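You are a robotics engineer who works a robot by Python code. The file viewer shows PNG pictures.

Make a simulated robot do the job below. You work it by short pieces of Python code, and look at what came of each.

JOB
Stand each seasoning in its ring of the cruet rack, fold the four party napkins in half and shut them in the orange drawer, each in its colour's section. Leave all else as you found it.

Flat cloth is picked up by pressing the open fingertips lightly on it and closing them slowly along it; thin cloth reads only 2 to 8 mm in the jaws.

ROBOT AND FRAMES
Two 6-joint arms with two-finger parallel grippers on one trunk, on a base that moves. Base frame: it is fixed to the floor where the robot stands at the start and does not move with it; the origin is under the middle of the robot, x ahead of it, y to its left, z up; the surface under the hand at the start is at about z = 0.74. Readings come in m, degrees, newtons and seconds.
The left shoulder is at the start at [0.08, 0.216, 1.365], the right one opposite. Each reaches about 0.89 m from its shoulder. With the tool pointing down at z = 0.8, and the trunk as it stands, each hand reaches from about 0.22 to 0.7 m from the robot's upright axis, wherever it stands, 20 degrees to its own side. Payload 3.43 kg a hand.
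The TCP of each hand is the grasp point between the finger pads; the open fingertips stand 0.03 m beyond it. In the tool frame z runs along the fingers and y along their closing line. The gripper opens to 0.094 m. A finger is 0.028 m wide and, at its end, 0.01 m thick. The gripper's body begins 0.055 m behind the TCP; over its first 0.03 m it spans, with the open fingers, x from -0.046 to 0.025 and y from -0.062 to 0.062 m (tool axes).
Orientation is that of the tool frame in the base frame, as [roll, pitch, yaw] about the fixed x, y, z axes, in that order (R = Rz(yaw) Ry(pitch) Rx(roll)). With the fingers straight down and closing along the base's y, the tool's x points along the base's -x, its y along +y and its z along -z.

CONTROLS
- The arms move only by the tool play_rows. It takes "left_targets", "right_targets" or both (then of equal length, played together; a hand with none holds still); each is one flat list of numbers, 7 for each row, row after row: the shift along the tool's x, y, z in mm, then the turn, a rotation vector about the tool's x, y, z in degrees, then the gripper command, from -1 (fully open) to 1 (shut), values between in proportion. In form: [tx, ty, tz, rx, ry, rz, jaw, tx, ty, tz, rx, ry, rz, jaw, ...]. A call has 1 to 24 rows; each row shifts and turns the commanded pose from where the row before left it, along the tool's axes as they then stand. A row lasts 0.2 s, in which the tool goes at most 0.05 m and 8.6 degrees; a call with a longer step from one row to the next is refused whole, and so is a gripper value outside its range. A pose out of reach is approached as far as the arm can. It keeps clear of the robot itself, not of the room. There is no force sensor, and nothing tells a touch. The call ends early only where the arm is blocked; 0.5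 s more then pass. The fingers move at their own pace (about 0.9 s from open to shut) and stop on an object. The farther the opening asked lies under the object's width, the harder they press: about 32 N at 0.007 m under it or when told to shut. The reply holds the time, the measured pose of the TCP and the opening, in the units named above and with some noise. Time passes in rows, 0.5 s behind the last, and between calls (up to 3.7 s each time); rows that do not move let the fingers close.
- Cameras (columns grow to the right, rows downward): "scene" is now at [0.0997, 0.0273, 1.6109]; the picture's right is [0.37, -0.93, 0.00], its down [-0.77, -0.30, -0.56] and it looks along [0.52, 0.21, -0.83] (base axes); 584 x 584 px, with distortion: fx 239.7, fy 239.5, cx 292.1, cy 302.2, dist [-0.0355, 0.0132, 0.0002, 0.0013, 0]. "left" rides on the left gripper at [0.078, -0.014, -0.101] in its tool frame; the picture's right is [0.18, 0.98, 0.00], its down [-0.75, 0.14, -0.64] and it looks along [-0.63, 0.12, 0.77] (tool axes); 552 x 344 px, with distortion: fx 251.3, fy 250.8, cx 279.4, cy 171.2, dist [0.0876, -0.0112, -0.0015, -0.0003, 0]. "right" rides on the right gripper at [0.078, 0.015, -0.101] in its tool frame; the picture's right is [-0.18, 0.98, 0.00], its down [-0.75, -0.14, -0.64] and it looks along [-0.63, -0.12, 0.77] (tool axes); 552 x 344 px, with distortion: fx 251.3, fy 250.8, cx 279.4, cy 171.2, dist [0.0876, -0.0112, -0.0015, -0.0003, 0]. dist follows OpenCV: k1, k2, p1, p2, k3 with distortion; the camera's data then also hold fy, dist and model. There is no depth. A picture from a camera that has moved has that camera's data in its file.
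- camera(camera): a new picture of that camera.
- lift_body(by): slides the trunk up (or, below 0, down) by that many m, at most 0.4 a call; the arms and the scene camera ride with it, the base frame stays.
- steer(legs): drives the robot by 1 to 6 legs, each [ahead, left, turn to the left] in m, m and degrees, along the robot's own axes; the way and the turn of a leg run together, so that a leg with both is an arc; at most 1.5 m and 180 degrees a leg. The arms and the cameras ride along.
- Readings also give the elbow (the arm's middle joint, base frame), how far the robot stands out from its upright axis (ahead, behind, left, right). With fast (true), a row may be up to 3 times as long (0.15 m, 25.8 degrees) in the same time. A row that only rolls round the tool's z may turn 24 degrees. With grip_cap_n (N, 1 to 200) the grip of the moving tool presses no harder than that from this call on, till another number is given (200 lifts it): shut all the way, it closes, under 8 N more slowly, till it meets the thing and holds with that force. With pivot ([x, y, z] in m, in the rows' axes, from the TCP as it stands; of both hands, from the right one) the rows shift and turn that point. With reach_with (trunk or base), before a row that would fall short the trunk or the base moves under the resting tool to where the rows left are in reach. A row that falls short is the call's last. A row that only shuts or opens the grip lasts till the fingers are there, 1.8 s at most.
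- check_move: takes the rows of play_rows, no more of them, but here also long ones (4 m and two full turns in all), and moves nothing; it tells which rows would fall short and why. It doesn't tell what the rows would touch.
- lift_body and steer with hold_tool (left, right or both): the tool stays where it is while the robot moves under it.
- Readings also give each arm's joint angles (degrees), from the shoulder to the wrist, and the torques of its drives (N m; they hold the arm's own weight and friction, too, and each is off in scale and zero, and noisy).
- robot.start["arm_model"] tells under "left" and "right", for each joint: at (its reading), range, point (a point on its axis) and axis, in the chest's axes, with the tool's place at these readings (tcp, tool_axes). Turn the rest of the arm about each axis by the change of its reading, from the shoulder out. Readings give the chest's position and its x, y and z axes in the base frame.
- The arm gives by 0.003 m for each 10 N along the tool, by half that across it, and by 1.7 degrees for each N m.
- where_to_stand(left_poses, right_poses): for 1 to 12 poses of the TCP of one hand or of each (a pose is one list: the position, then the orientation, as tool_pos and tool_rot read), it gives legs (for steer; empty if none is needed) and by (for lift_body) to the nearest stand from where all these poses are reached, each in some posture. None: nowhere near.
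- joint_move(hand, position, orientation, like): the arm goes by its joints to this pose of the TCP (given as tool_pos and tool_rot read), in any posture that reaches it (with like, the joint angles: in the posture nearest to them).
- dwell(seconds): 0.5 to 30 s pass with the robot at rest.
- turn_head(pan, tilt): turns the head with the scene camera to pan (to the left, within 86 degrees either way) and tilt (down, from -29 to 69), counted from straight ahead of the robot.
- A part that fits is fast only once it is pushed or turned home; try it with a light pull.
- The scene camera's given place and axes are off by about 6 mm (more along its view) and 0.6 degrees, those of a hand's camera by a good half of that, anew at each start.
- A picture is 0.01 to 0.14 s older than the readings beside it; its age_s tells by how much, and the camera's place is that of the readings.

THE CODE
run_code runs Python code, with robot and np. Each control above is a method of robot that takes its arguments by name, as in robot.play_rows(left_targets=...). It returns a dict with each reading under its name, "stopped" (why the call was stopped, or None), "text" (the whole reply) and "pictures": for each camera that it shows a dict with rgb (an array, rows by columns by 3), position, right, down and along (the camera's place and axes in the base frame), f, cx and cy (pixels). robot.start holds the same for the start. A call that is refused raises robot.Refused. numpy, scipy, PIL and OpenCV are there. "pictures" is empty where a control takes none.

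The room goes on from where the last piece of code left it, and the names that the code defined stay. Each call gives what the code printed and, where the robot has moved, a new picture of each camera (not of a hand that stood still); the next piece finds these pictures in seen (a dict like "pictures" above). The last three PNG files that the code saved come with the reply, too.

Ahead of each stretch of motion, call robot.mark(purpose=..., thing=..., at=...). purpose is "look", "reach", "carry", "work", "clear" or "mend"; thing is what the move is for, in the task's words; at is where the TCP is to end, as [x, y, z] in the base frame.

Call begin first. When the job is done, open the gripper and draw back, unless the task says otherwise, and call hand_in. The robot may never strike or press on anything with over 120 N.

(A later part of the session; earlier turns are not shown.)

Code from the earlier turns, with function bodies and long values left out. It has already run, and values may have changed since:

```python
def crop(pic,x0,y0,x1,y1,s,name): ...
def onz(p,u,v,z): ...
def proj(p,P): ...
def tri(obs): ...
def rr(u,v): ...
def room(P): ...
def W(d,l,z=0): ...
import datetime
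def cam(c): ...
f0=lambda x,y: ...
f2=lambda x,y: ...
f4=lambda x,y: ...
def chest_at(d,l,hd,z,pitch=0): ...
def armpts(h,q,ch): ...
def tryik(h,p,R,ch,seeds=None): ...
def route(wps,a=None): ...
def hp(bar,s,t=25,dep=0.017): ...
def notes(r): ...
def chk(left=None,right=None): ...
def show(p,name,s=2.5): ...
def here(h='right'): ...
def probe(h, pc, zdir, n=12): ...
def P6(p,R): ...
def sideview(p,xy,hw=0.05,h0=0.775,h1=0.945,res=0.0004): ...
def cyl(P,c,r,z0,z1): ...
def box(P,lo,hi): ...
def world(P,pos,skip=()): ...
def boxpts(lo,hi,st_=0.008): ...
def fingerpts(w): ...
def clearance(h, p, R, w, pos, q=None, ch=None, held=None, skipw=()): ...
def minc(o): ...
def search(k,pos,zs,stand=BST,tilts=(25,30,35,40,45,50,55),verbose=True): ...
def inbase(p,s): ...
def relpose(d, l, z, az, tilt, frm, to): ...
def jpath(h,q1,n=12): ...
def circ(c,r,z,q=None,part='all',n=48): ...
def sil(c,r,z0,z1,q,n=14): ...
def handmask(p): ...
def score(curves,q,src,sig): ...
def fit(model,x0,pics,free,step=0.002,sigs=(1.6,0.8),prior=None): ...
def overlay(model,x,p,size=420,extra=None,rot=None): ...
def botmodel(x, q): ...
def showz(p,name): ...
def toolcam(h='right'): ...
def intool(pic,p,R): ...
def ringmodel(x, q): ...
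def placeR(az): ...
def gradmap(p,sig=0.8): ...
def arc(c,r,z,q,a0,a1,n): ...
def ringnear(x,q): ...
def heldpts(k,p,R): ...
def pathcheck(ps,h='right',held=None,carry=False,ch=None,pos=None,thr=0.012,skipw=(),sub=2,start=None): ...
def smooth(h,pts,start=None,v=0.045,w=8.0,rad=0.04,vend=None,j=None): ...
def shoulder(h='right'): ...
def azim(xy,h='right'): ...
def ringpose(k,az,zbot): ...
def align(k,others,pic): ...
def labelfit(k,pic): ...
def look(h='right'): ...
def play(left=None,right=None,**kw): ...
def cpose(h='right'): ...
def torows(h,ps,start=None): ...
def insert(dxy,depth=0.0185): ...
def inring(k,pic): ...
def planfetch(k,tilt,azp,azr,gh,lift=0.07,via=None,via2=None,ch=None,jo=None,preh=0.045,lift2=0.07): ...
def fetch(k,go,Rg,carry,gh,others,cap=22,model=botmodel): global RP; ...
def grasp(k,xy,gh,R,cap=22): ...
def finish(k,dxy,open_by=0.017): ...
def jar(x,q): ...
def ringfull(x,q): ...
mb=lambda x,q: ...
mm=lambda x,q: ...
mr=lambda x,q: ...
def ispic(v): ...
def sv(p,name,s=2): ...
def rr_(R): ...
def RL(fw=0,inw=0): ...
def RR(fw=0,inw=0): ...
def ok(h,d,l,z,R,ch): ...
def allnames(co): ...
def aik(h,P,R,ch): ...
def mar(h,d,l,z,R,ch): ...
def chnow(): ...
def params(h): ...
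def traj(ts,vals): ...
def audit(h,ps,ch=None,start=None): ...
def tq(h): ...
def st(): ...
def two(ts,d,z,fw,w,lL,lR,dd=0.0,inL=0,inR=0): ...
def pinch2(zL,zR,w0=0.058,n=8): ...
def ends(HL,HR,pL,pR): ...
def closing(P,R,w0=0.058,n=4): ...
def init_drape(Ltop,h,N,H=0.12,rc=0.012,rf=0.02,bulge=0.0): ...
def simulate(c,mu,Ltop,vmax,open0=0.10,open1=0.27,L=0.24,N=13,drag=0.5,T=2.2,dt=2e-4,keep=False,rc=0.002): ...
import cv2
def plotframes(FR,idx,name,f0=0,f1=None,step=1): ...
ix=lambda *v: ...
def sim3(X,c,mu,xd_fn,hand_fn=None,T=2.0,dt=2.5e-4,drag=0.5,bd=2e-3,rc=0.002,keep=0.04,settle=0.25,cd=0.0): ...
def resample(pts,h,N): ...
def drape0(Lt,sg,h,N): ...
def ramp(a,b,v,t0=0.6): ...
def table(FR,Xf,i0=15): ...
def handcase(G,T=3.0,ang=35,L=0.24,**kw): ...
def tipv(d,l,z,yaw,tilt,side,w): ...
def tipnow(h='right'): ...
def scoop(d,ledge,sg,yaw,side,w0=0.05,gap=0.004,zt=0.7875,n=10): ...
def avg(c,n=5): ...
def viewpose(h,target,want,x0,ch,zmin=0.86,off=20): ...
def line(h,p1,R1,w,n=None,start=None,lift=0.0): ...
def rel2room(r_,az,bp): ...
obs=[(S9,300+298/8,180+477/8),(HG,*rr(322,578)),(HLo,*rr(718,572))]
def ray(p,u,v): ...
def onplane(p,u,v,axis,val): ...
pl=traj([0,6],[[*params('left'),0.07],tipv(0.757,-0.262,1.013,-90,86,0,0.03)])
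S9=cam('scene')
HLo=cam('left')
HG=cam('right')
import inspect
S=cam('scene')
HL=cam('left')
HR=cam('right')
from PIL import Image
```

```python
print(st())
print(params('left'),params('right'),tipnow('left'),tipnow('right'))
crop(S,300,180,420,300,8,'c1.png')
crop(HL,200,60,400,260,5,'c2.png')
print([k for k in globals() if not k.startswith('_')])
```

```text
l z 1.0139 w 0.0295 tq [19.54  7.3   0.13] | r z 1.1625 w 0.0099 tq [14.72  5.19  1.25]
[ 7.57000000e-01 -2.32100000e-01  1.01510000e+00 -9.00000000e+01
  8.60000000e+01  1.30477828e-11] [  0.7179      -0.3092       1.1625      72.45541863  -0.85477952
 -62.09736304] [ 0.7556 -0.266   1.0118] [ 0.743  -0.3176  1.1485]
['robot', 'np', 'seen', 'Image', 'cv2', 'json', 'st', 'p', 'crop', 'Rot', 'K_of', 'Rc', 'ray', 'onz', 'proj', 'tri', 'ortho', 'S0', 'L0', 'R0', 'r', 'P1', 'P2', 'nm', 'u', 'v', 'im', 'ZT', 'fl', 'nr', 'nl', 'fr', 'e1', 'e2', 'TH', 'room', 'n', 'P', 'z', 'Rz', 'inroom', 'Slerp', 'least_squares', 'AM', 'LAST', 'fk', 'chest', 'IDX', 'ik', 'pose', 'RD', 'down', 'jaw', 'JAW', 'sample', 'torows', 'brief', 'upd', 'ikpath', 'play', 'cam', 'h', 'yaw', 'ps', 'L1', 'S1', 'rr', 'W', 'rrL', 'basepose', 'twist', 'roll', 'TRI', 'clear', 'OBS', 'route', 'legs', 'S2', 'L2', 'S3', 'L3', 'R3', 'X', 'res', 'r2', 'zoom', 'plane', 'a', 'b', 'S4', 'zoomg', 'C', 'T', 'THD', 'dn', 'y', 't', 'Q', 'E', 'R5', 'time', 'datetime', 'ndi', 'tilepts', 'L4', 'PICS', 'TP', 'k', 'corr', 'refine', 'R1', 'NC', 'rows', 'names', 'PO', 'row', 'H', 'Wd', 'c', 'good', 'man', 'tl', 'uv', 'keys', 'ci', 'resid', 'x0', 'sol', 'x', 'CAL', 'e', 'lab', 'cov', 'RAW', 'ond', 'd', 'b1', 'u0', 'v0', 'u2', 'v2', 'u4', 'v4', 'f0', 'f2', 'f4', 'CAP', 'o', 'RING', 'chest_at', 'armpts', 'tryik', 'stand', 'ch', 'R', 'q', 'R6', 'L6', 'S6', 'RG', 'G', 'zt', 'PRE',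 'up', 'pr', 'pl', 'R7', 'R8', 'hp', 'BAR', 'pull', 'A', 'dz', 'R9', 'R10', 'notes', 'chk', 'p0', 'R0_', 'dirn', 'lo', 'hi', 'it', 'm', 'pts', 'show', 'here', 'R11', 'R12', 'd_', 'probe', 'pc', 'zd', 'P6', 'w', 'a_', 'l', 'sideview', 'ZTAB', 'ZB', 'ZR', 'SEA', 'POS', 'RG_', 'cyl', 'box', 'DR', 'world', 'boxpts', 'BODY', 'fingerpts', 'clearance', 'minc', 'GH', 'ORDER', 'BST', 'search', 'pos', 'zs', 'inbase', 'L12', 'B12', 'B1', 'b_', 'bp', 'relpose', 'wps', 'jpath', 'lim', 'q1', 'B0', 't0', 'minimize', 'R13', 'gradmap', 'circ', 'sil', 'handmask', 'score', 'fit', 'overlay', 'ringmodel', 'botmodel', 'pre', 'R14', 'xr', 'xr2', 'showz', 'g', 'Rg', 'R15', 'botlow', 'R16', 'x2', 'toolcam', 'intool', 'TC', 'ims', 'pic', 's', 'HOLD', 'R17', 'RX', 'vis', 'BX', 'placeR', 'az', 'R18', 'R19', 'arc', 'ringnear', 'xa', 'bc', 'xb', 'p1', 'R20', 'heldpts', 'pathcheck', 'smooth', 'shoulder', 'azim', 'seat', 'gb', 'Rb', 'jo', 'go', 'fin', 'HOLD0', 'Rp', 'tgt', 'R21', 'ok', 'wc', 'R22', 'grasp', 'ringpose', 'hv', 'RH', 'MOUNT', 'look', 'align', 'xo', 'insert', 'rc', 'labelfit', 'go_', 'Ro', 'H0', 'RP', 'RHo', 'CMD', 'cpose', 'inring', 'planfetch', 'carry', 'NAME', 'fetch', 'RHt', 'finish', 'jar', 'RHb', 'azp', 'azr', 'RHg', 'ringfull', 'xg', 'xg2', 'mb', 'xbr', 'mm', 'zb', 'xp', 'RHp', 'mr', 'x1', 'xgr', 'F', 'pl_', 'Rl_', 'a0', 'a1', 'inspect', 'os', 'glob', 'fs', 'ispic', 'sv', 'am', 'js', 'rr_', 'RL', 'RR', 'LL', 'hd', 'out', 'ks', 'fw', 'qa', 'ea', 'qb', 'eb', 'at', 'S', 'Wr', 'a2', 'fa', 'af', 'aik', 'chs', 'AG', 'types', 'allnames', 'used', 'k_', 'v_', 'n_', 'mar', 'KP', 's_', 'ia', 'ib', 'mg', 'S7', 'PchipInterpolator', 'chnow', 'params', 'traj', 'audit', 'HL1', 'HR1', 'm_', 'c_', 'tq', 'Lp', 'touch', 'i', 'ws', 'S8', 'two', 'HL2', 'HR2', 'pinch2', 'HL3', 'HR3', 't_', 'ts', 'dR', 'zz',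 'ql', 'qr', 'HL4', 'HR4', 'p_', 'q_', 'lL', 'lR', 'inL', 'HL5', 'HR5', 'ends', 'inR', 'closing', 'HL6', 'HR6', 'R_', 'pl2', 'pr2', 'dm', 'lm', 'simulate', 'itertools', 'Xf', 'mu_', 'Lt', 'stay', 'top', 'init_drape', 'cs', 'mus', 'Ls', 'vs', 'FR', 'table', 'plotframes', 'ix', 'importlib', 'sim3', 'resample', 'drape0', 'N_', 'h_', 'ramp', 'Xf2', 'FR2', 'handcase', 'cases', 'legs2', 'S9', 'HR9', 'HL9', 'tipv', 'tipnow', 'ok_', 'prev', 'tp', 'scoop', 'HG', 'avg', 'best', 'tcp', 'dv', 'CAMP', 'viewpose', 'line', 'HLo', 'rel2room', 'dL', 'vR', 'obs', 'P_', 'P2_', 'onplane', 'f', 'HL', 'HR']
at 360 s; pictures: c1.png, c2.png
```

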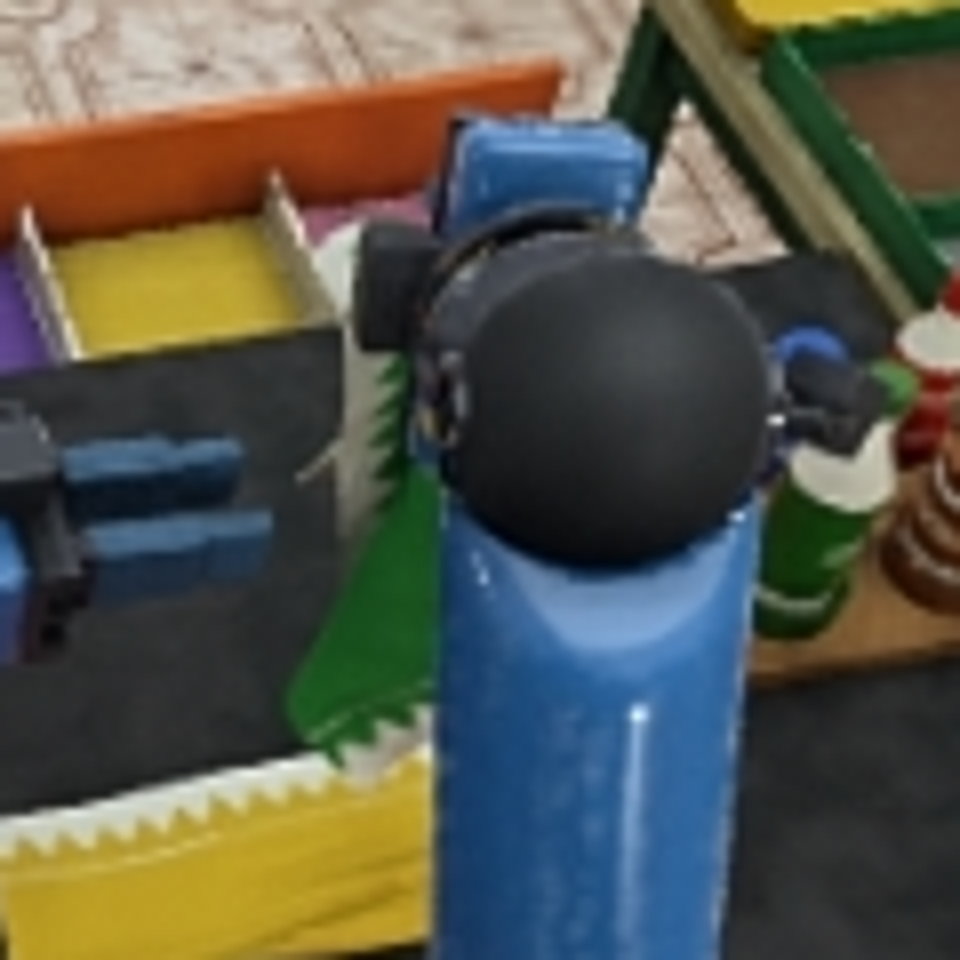

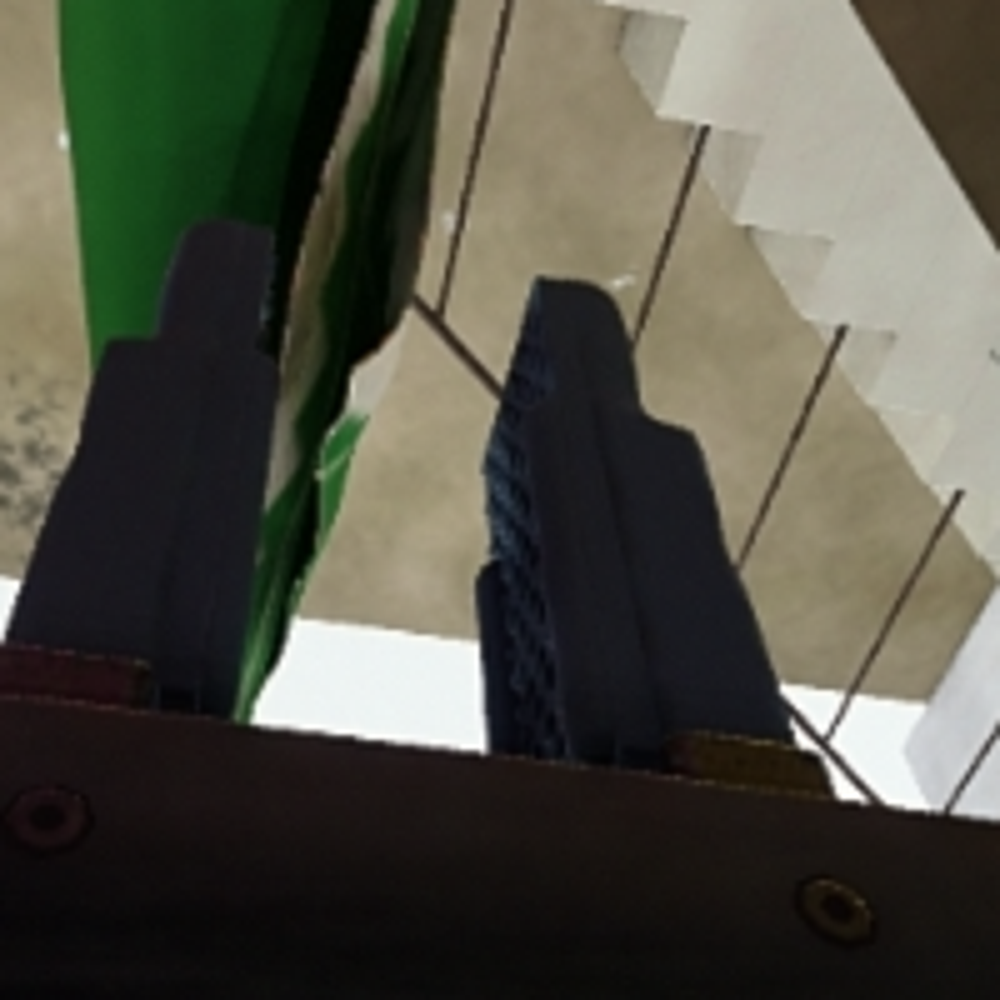

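```python
v=tipv(0.757,-0.296,1.013,-90,86,0,0.03)
print(v)
cur=params('left')
ps=traj([0,3],[list(cur)+[0.03], v])
print(len(ps), audit('left',ps))
robot.mark(purpose='mend',thing='green napkin',at=list(W(*v[:3])))
r=play(left=ps); print(r['bad'], st())
S=cam('scene'); HL=cam('left'); HR=cam('right')
crop(S,300,180,420,300,8,'c1.png')
show(HL,'hl.png'); show(HR,'hr.png')
```

```text
[np.float64(0.757), np.float64(-0.2661), np.float64(1.0151), -90, 86, 0, 0.03]
left 3 rows; step 0.011 m 0.0 deg; margin (9.0, 'q4', 2) end q [-16.  33.   0.  57.  85. -62. -87.]
3 [[-13.55830379  30.93744189   0.          60.99833584  84.65321845
  -64.65204087 -85.95568285]
 [-14.63952583  31.99518508   0.          59.2075933   84.93041274
  -63.50907973 -86.65814431]
 [-15.70064334  33.12577098   0.          57.27298083  85.27819264
  -62.38324092 -87.45591216]]
False l z 1.0140 w 0.0295 tq [20.89  7.51  0.14] | r z 1.1625 w 0.0099 tq [14.68  5.12  1.24]
at 361 s; pictures: scene, left, c1.png, hl.png, hr.png
```

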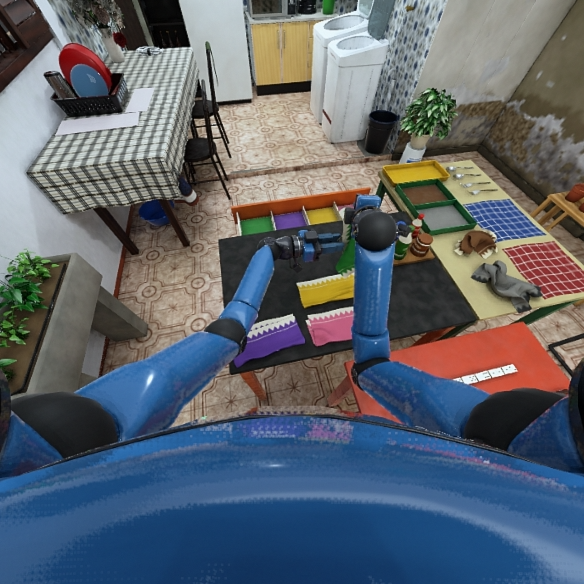

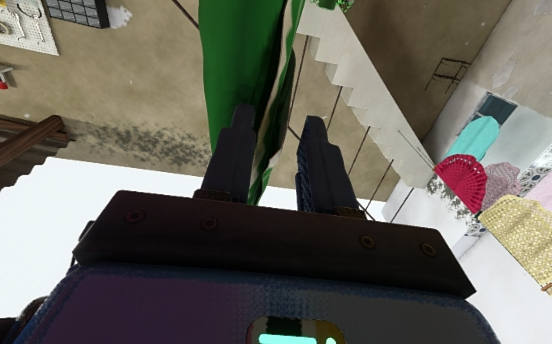

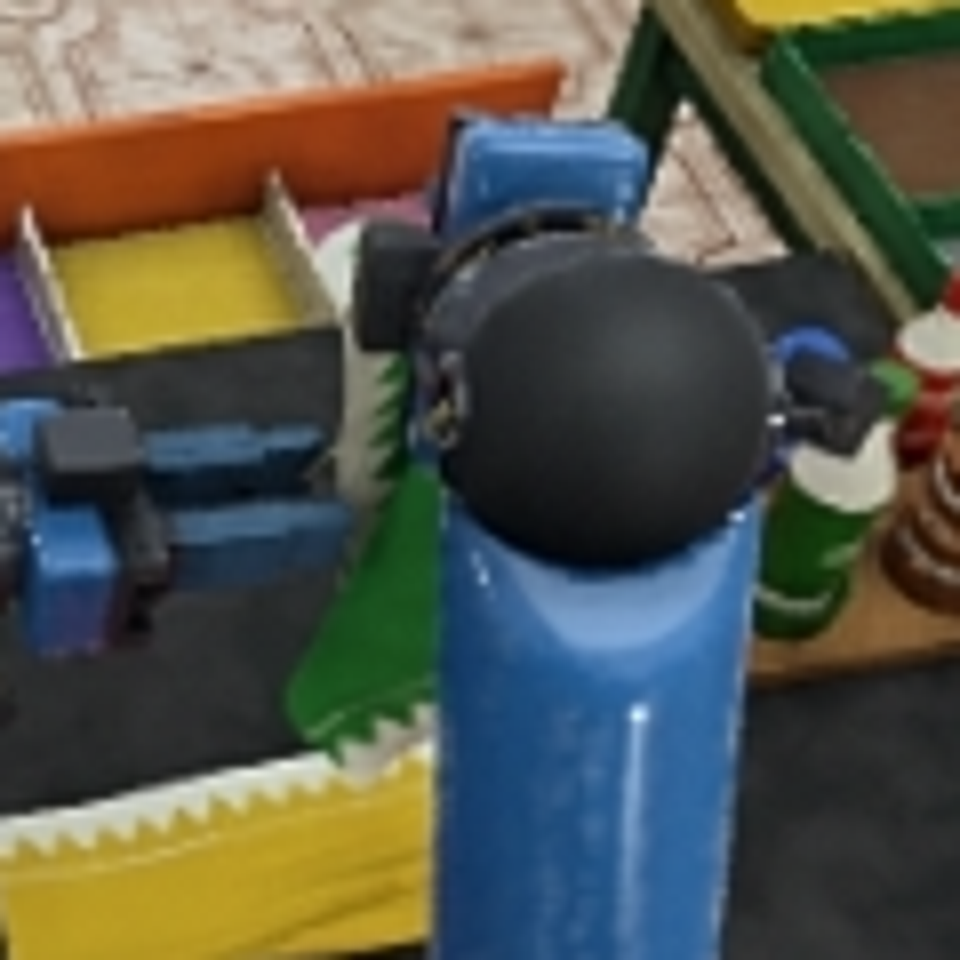

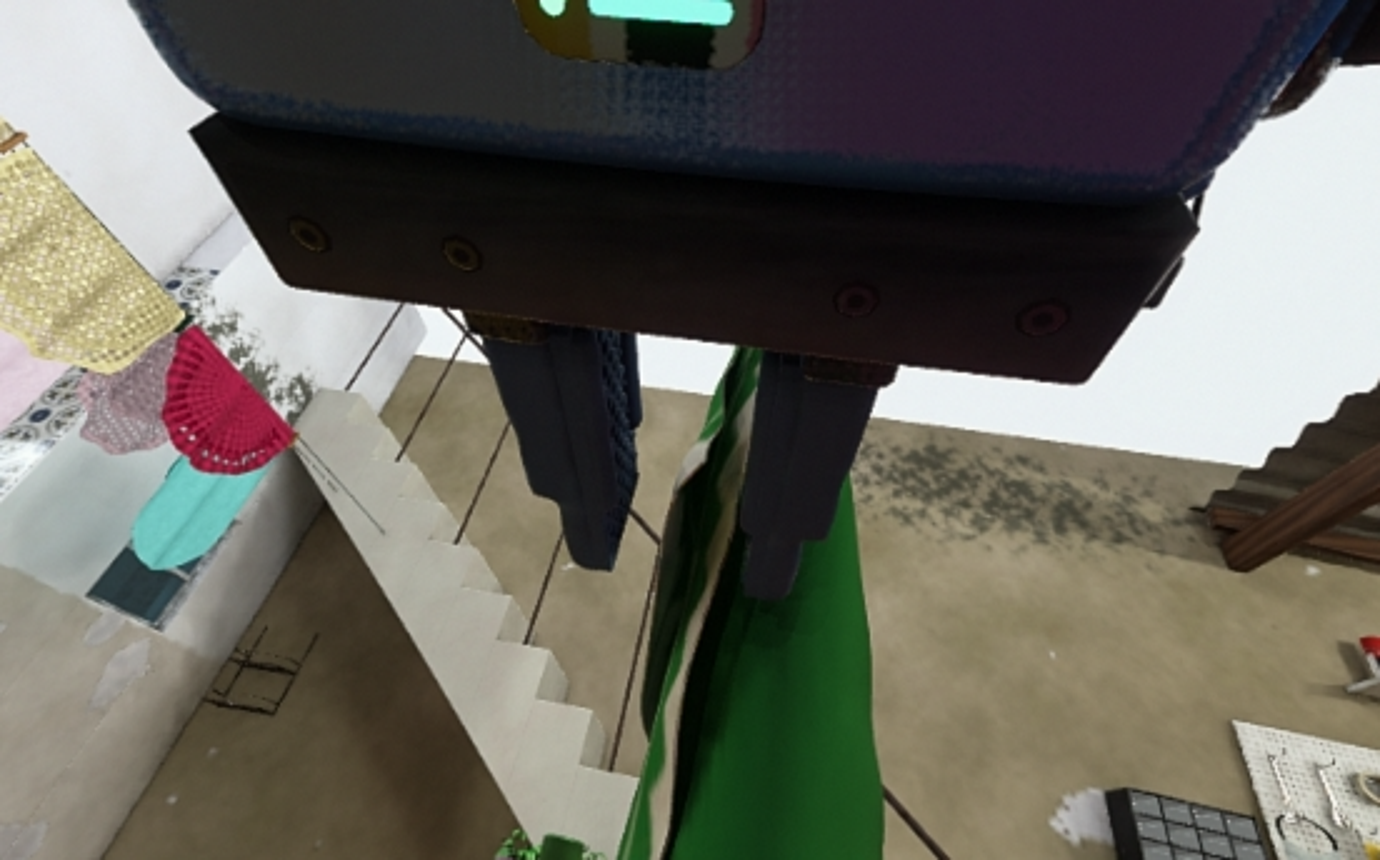

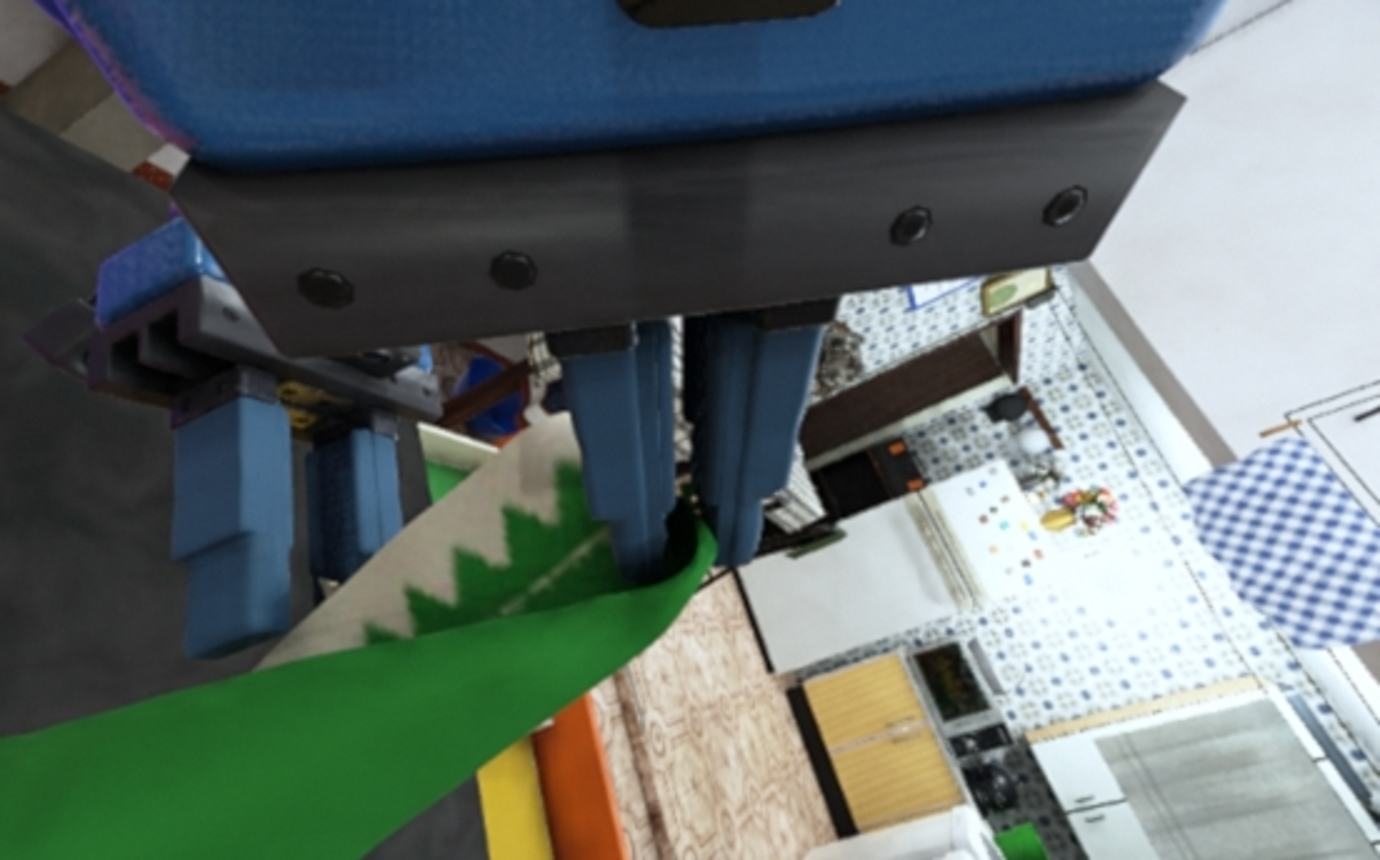

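```python
cur=params('left')
ps=traj([0,3],[list(cur)+[0.03], list(cur)+[0.0]])
r=play(left=ps+[ps[-1]]); print(r['bad'], st())
S=cam('scene'); HL=cam('left'); HR=cam('right')
crop(S,300,180,420,300,8,'c1.png')
show(HL,'hl.png'); show(HR,'hr.png')
```

```text
False l z 1.0137 w 0.0019 tq [20.22  7.74  0.08] | r z 1.1625 w 0.0099 tq [14.62  5.09  1.25]
at 363 s; pictures: scene, left, c1.png, hl.png, hr.png
```

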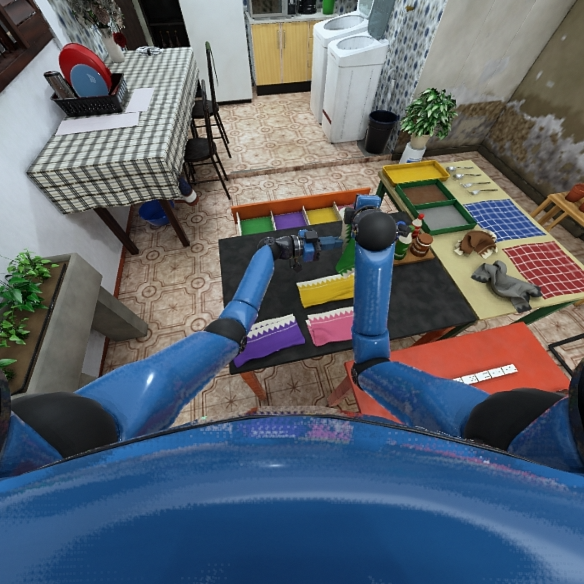

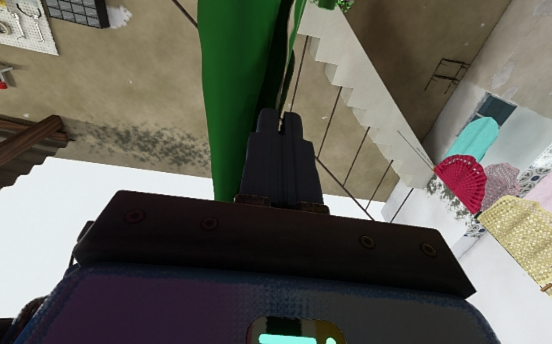

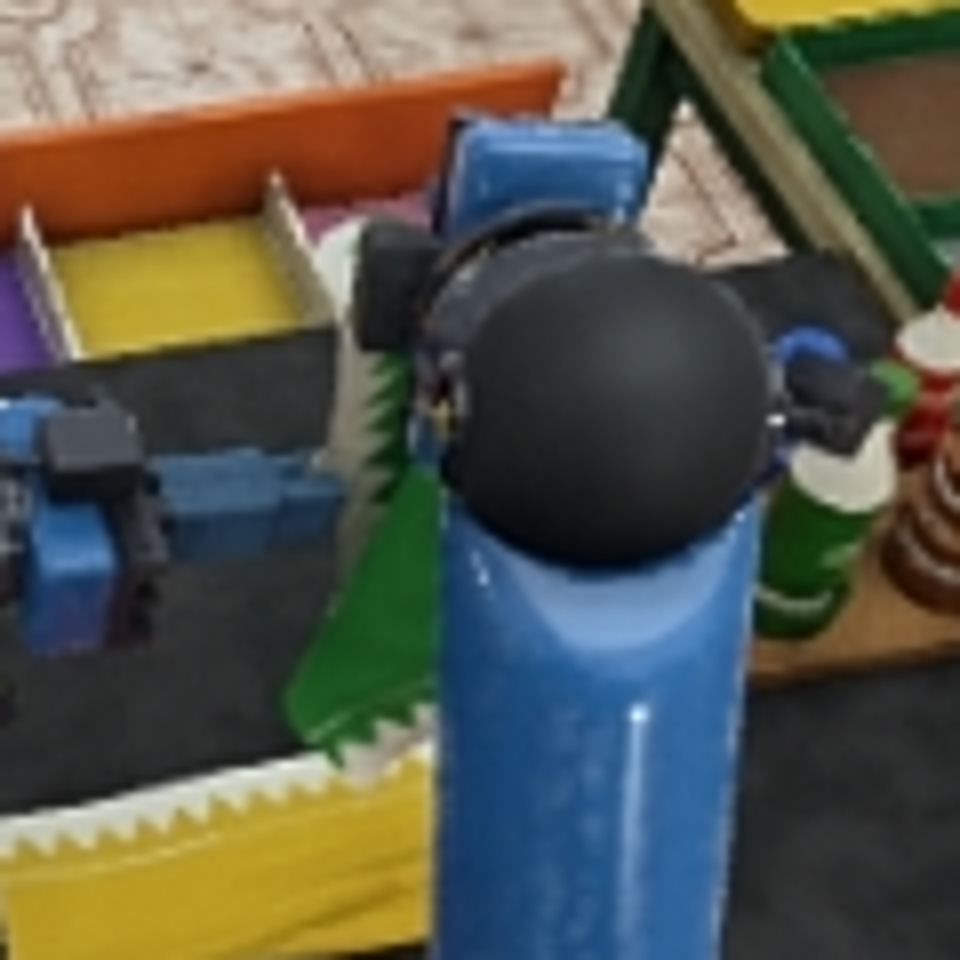

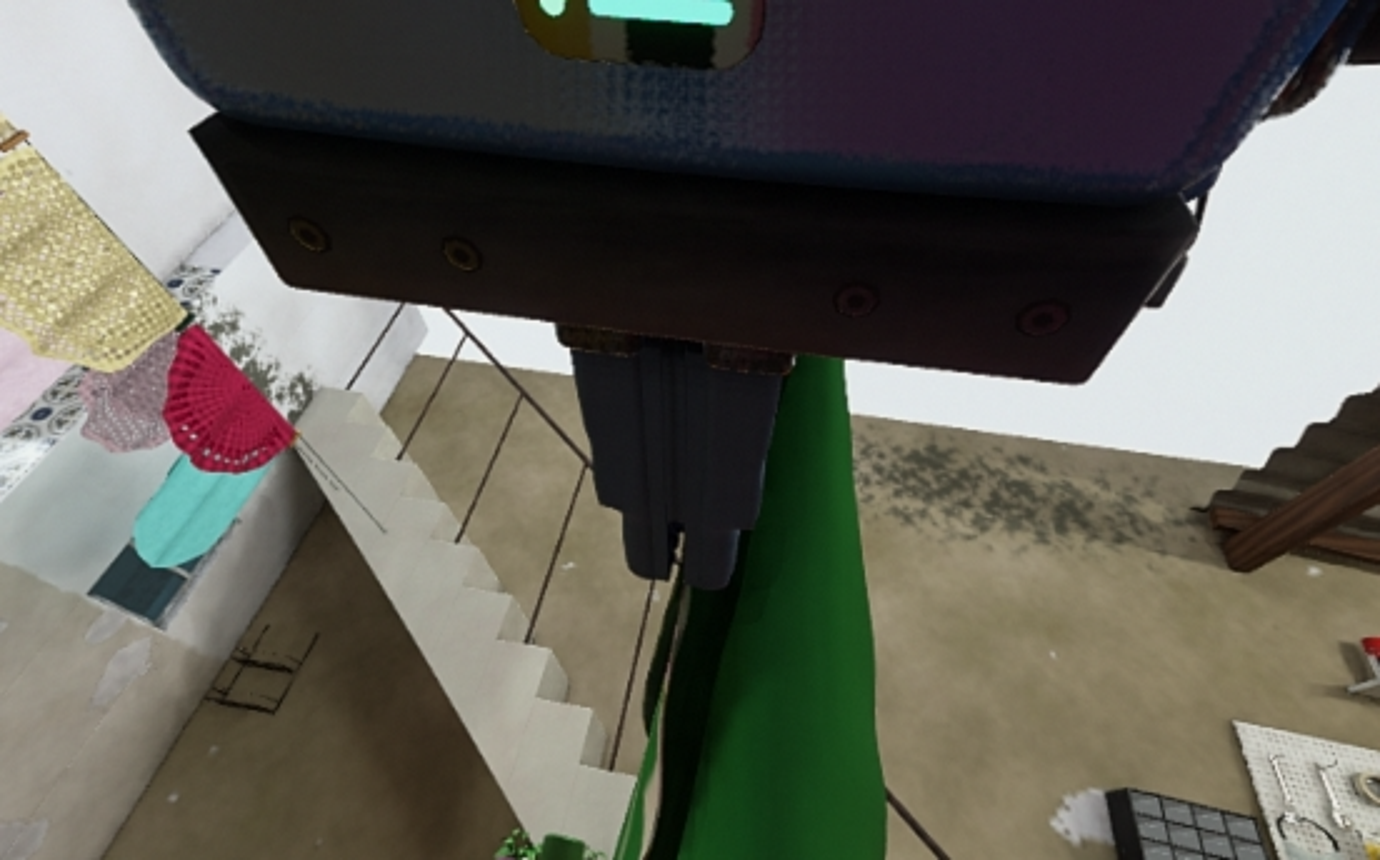

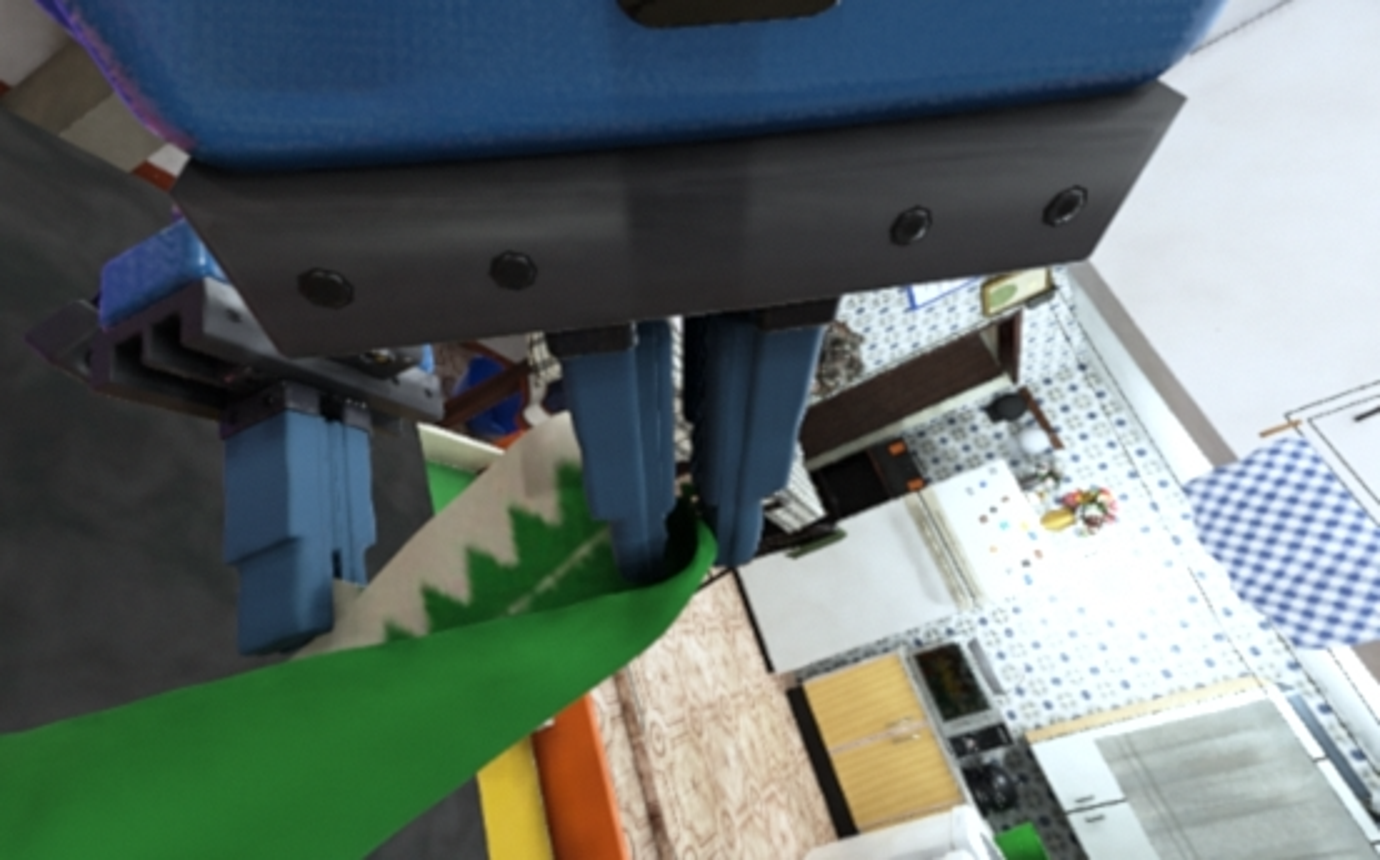

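```python
cur=params('left')
v1=tipv(0.762,-0.255,1.025,-90,82,0,0.0)
v2=tipv(0.765,-0.205,1.075,-90,74,0,0.0)
ps=traj([0,3,6],[list(cur)+[0.0], v1, v2])
audit('left',ps)
robot.mark(purpose='mend',thing='green napkin',at=list(W(*v2[:3])))
r=play(left=ps); print(r['bad'], st())
S=cam('scene'); HL=cam('left'); HR=cam('right')
crop(S,280,180,420,320,7,'c1.png')
show(HL,'hl.png'); show(HR,'hr.png')
```

```text
left 6 rows; step 0.029 m 3.2 deg; margin (11.6, 'q4', 0) end q [ -7.  30.   0.  82.  67. -79. -63.]
False l z 1.0814 w 0.0019 tq [18.84  6.85  0.55] | r z 1.1620 w 0.0098 tq [15.33  5.49  1.26]
at 365 s; pictures: scene, left, c1.png, hl.png, hr.png
```

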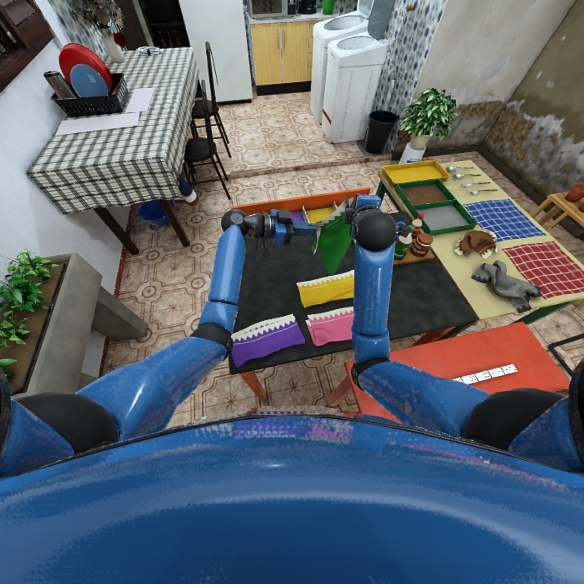

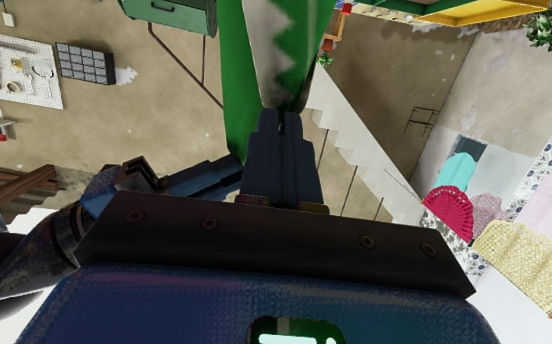

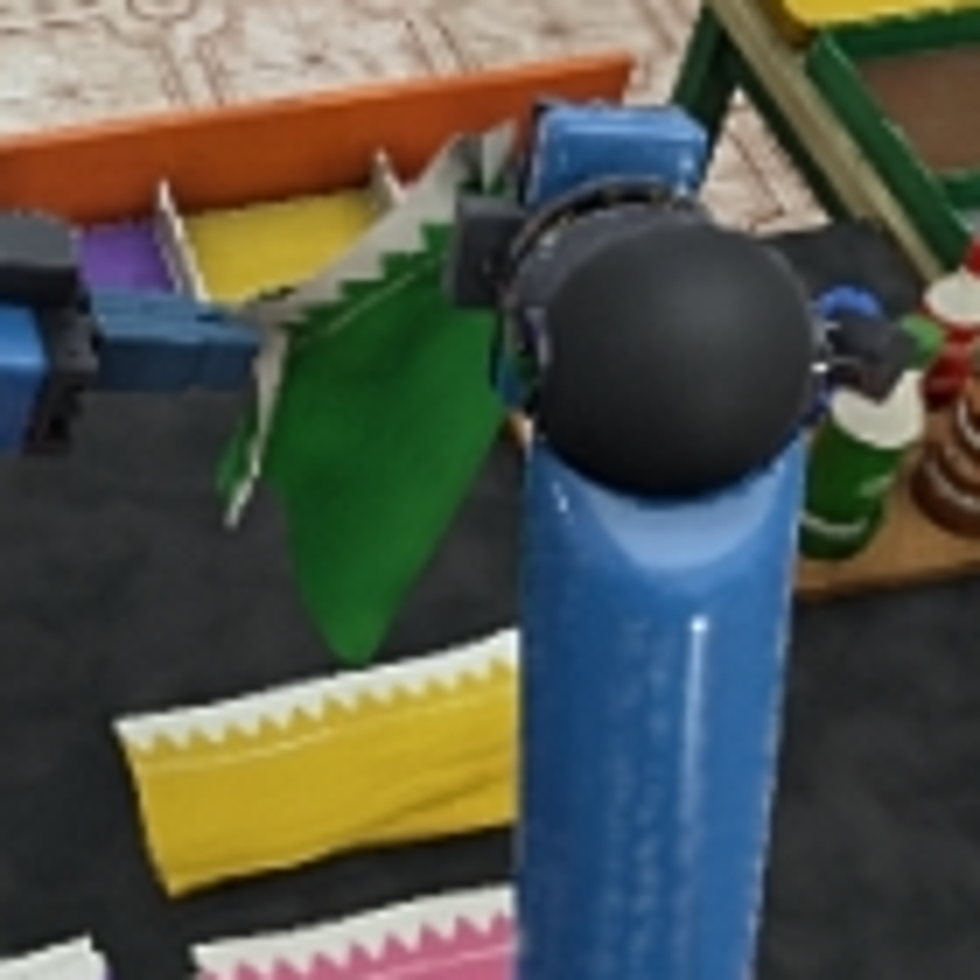

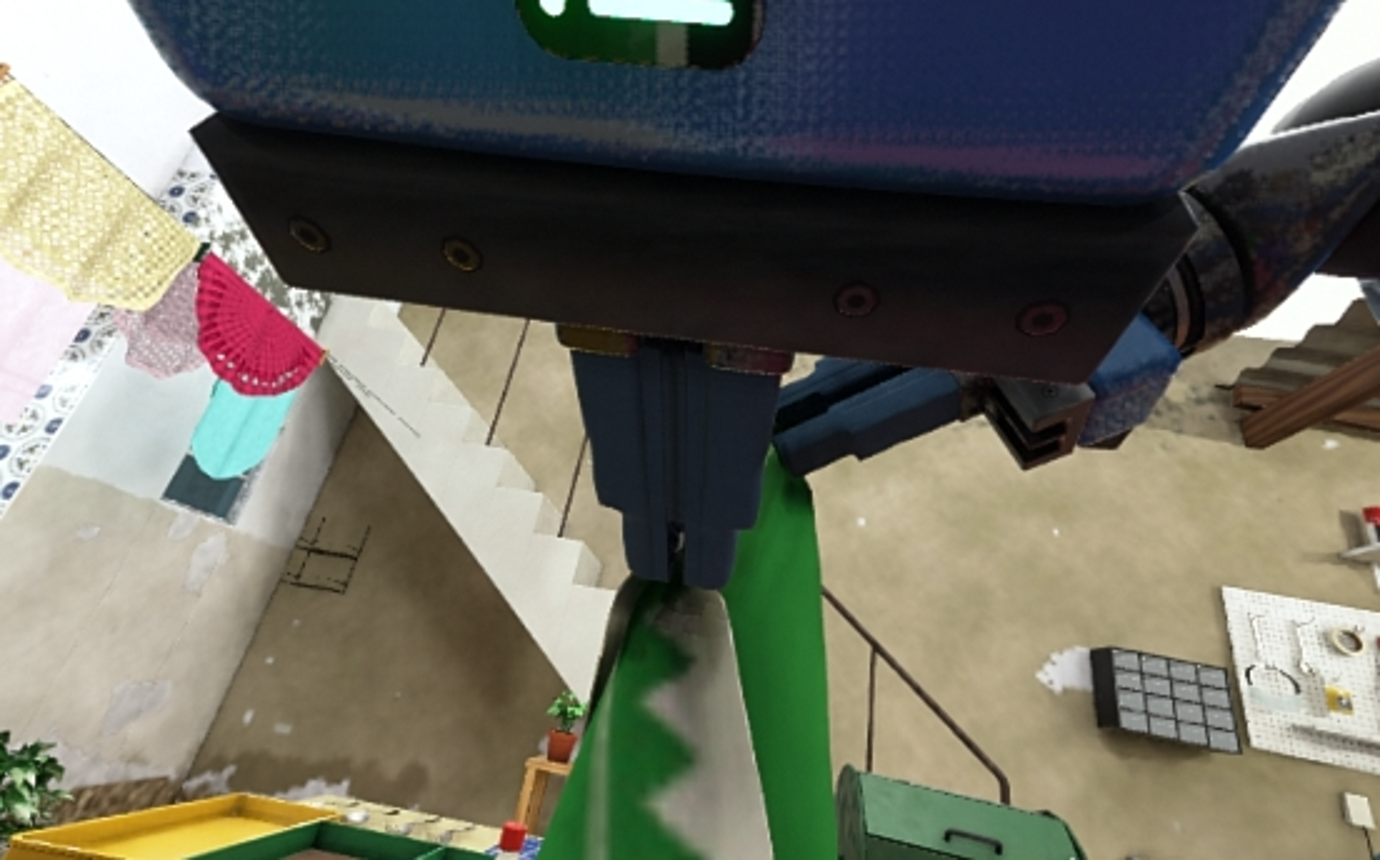

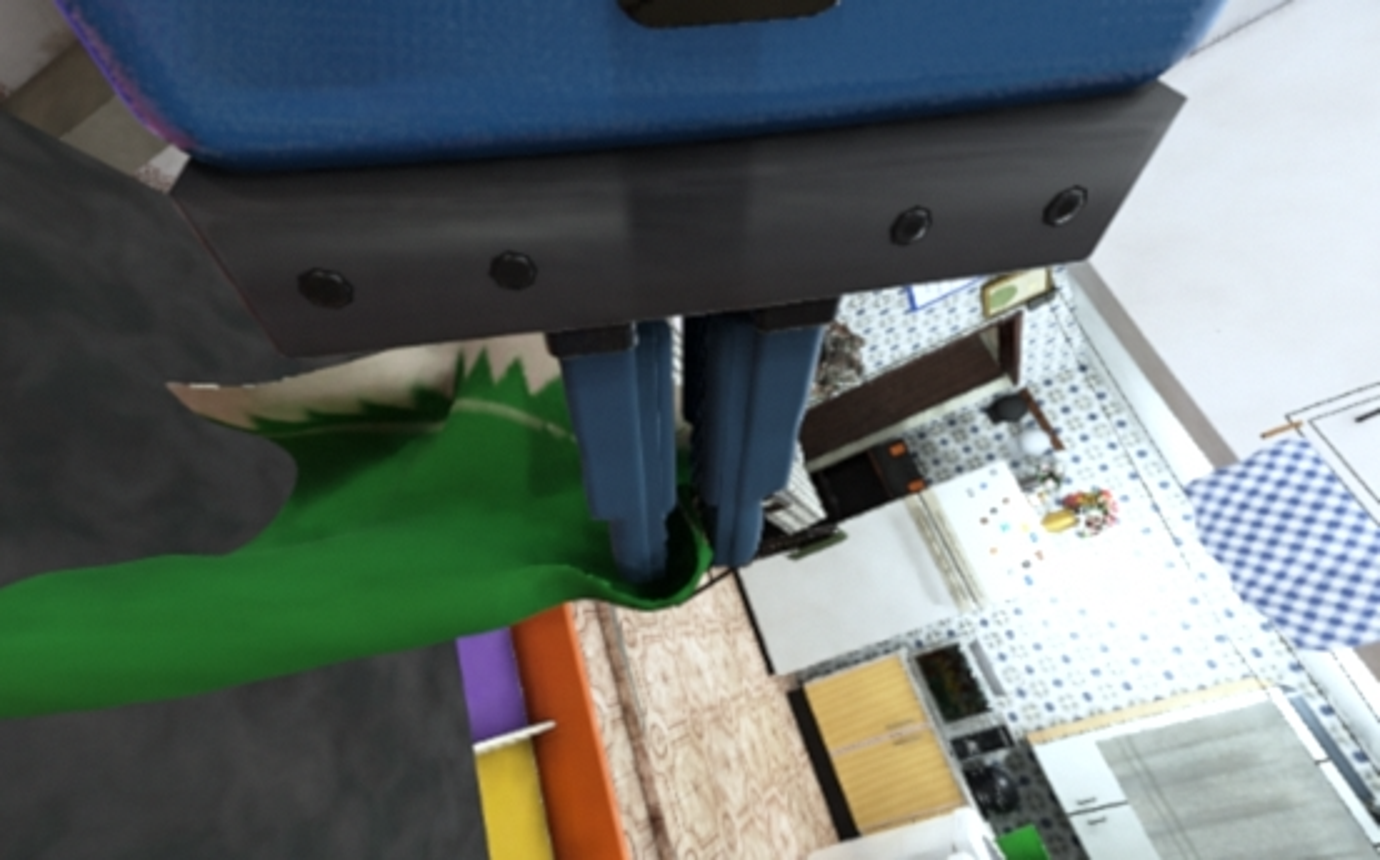

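```python
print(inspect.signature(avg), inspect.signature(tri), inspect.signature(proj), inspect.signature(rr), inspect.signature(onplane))
print(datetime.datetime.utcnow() if hasattr(datetime,'datetime') else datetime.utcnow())
Sa=avg('scene',8) 
crop(Sa,300,190,370,285,11,'c1.png')
HRa=avg('right',6); HLa=avg('left',6)
def gam(p,g=0.6):
    q=dict(p); q['rgb']=(255*(np.asarray(p['rgb'],float)/255)**g).astype(np.uint8); return q
crop(gam(HLa),190,0,370,210,5,'c2.png')
crop(gam(HRa),240,50,552,230,4,'c3.png')
```

```text
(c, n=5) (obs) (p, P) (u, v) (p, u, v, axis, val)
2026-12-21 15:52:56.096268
at 367 s; pictures: c1.png, c2.png, c3.png
```

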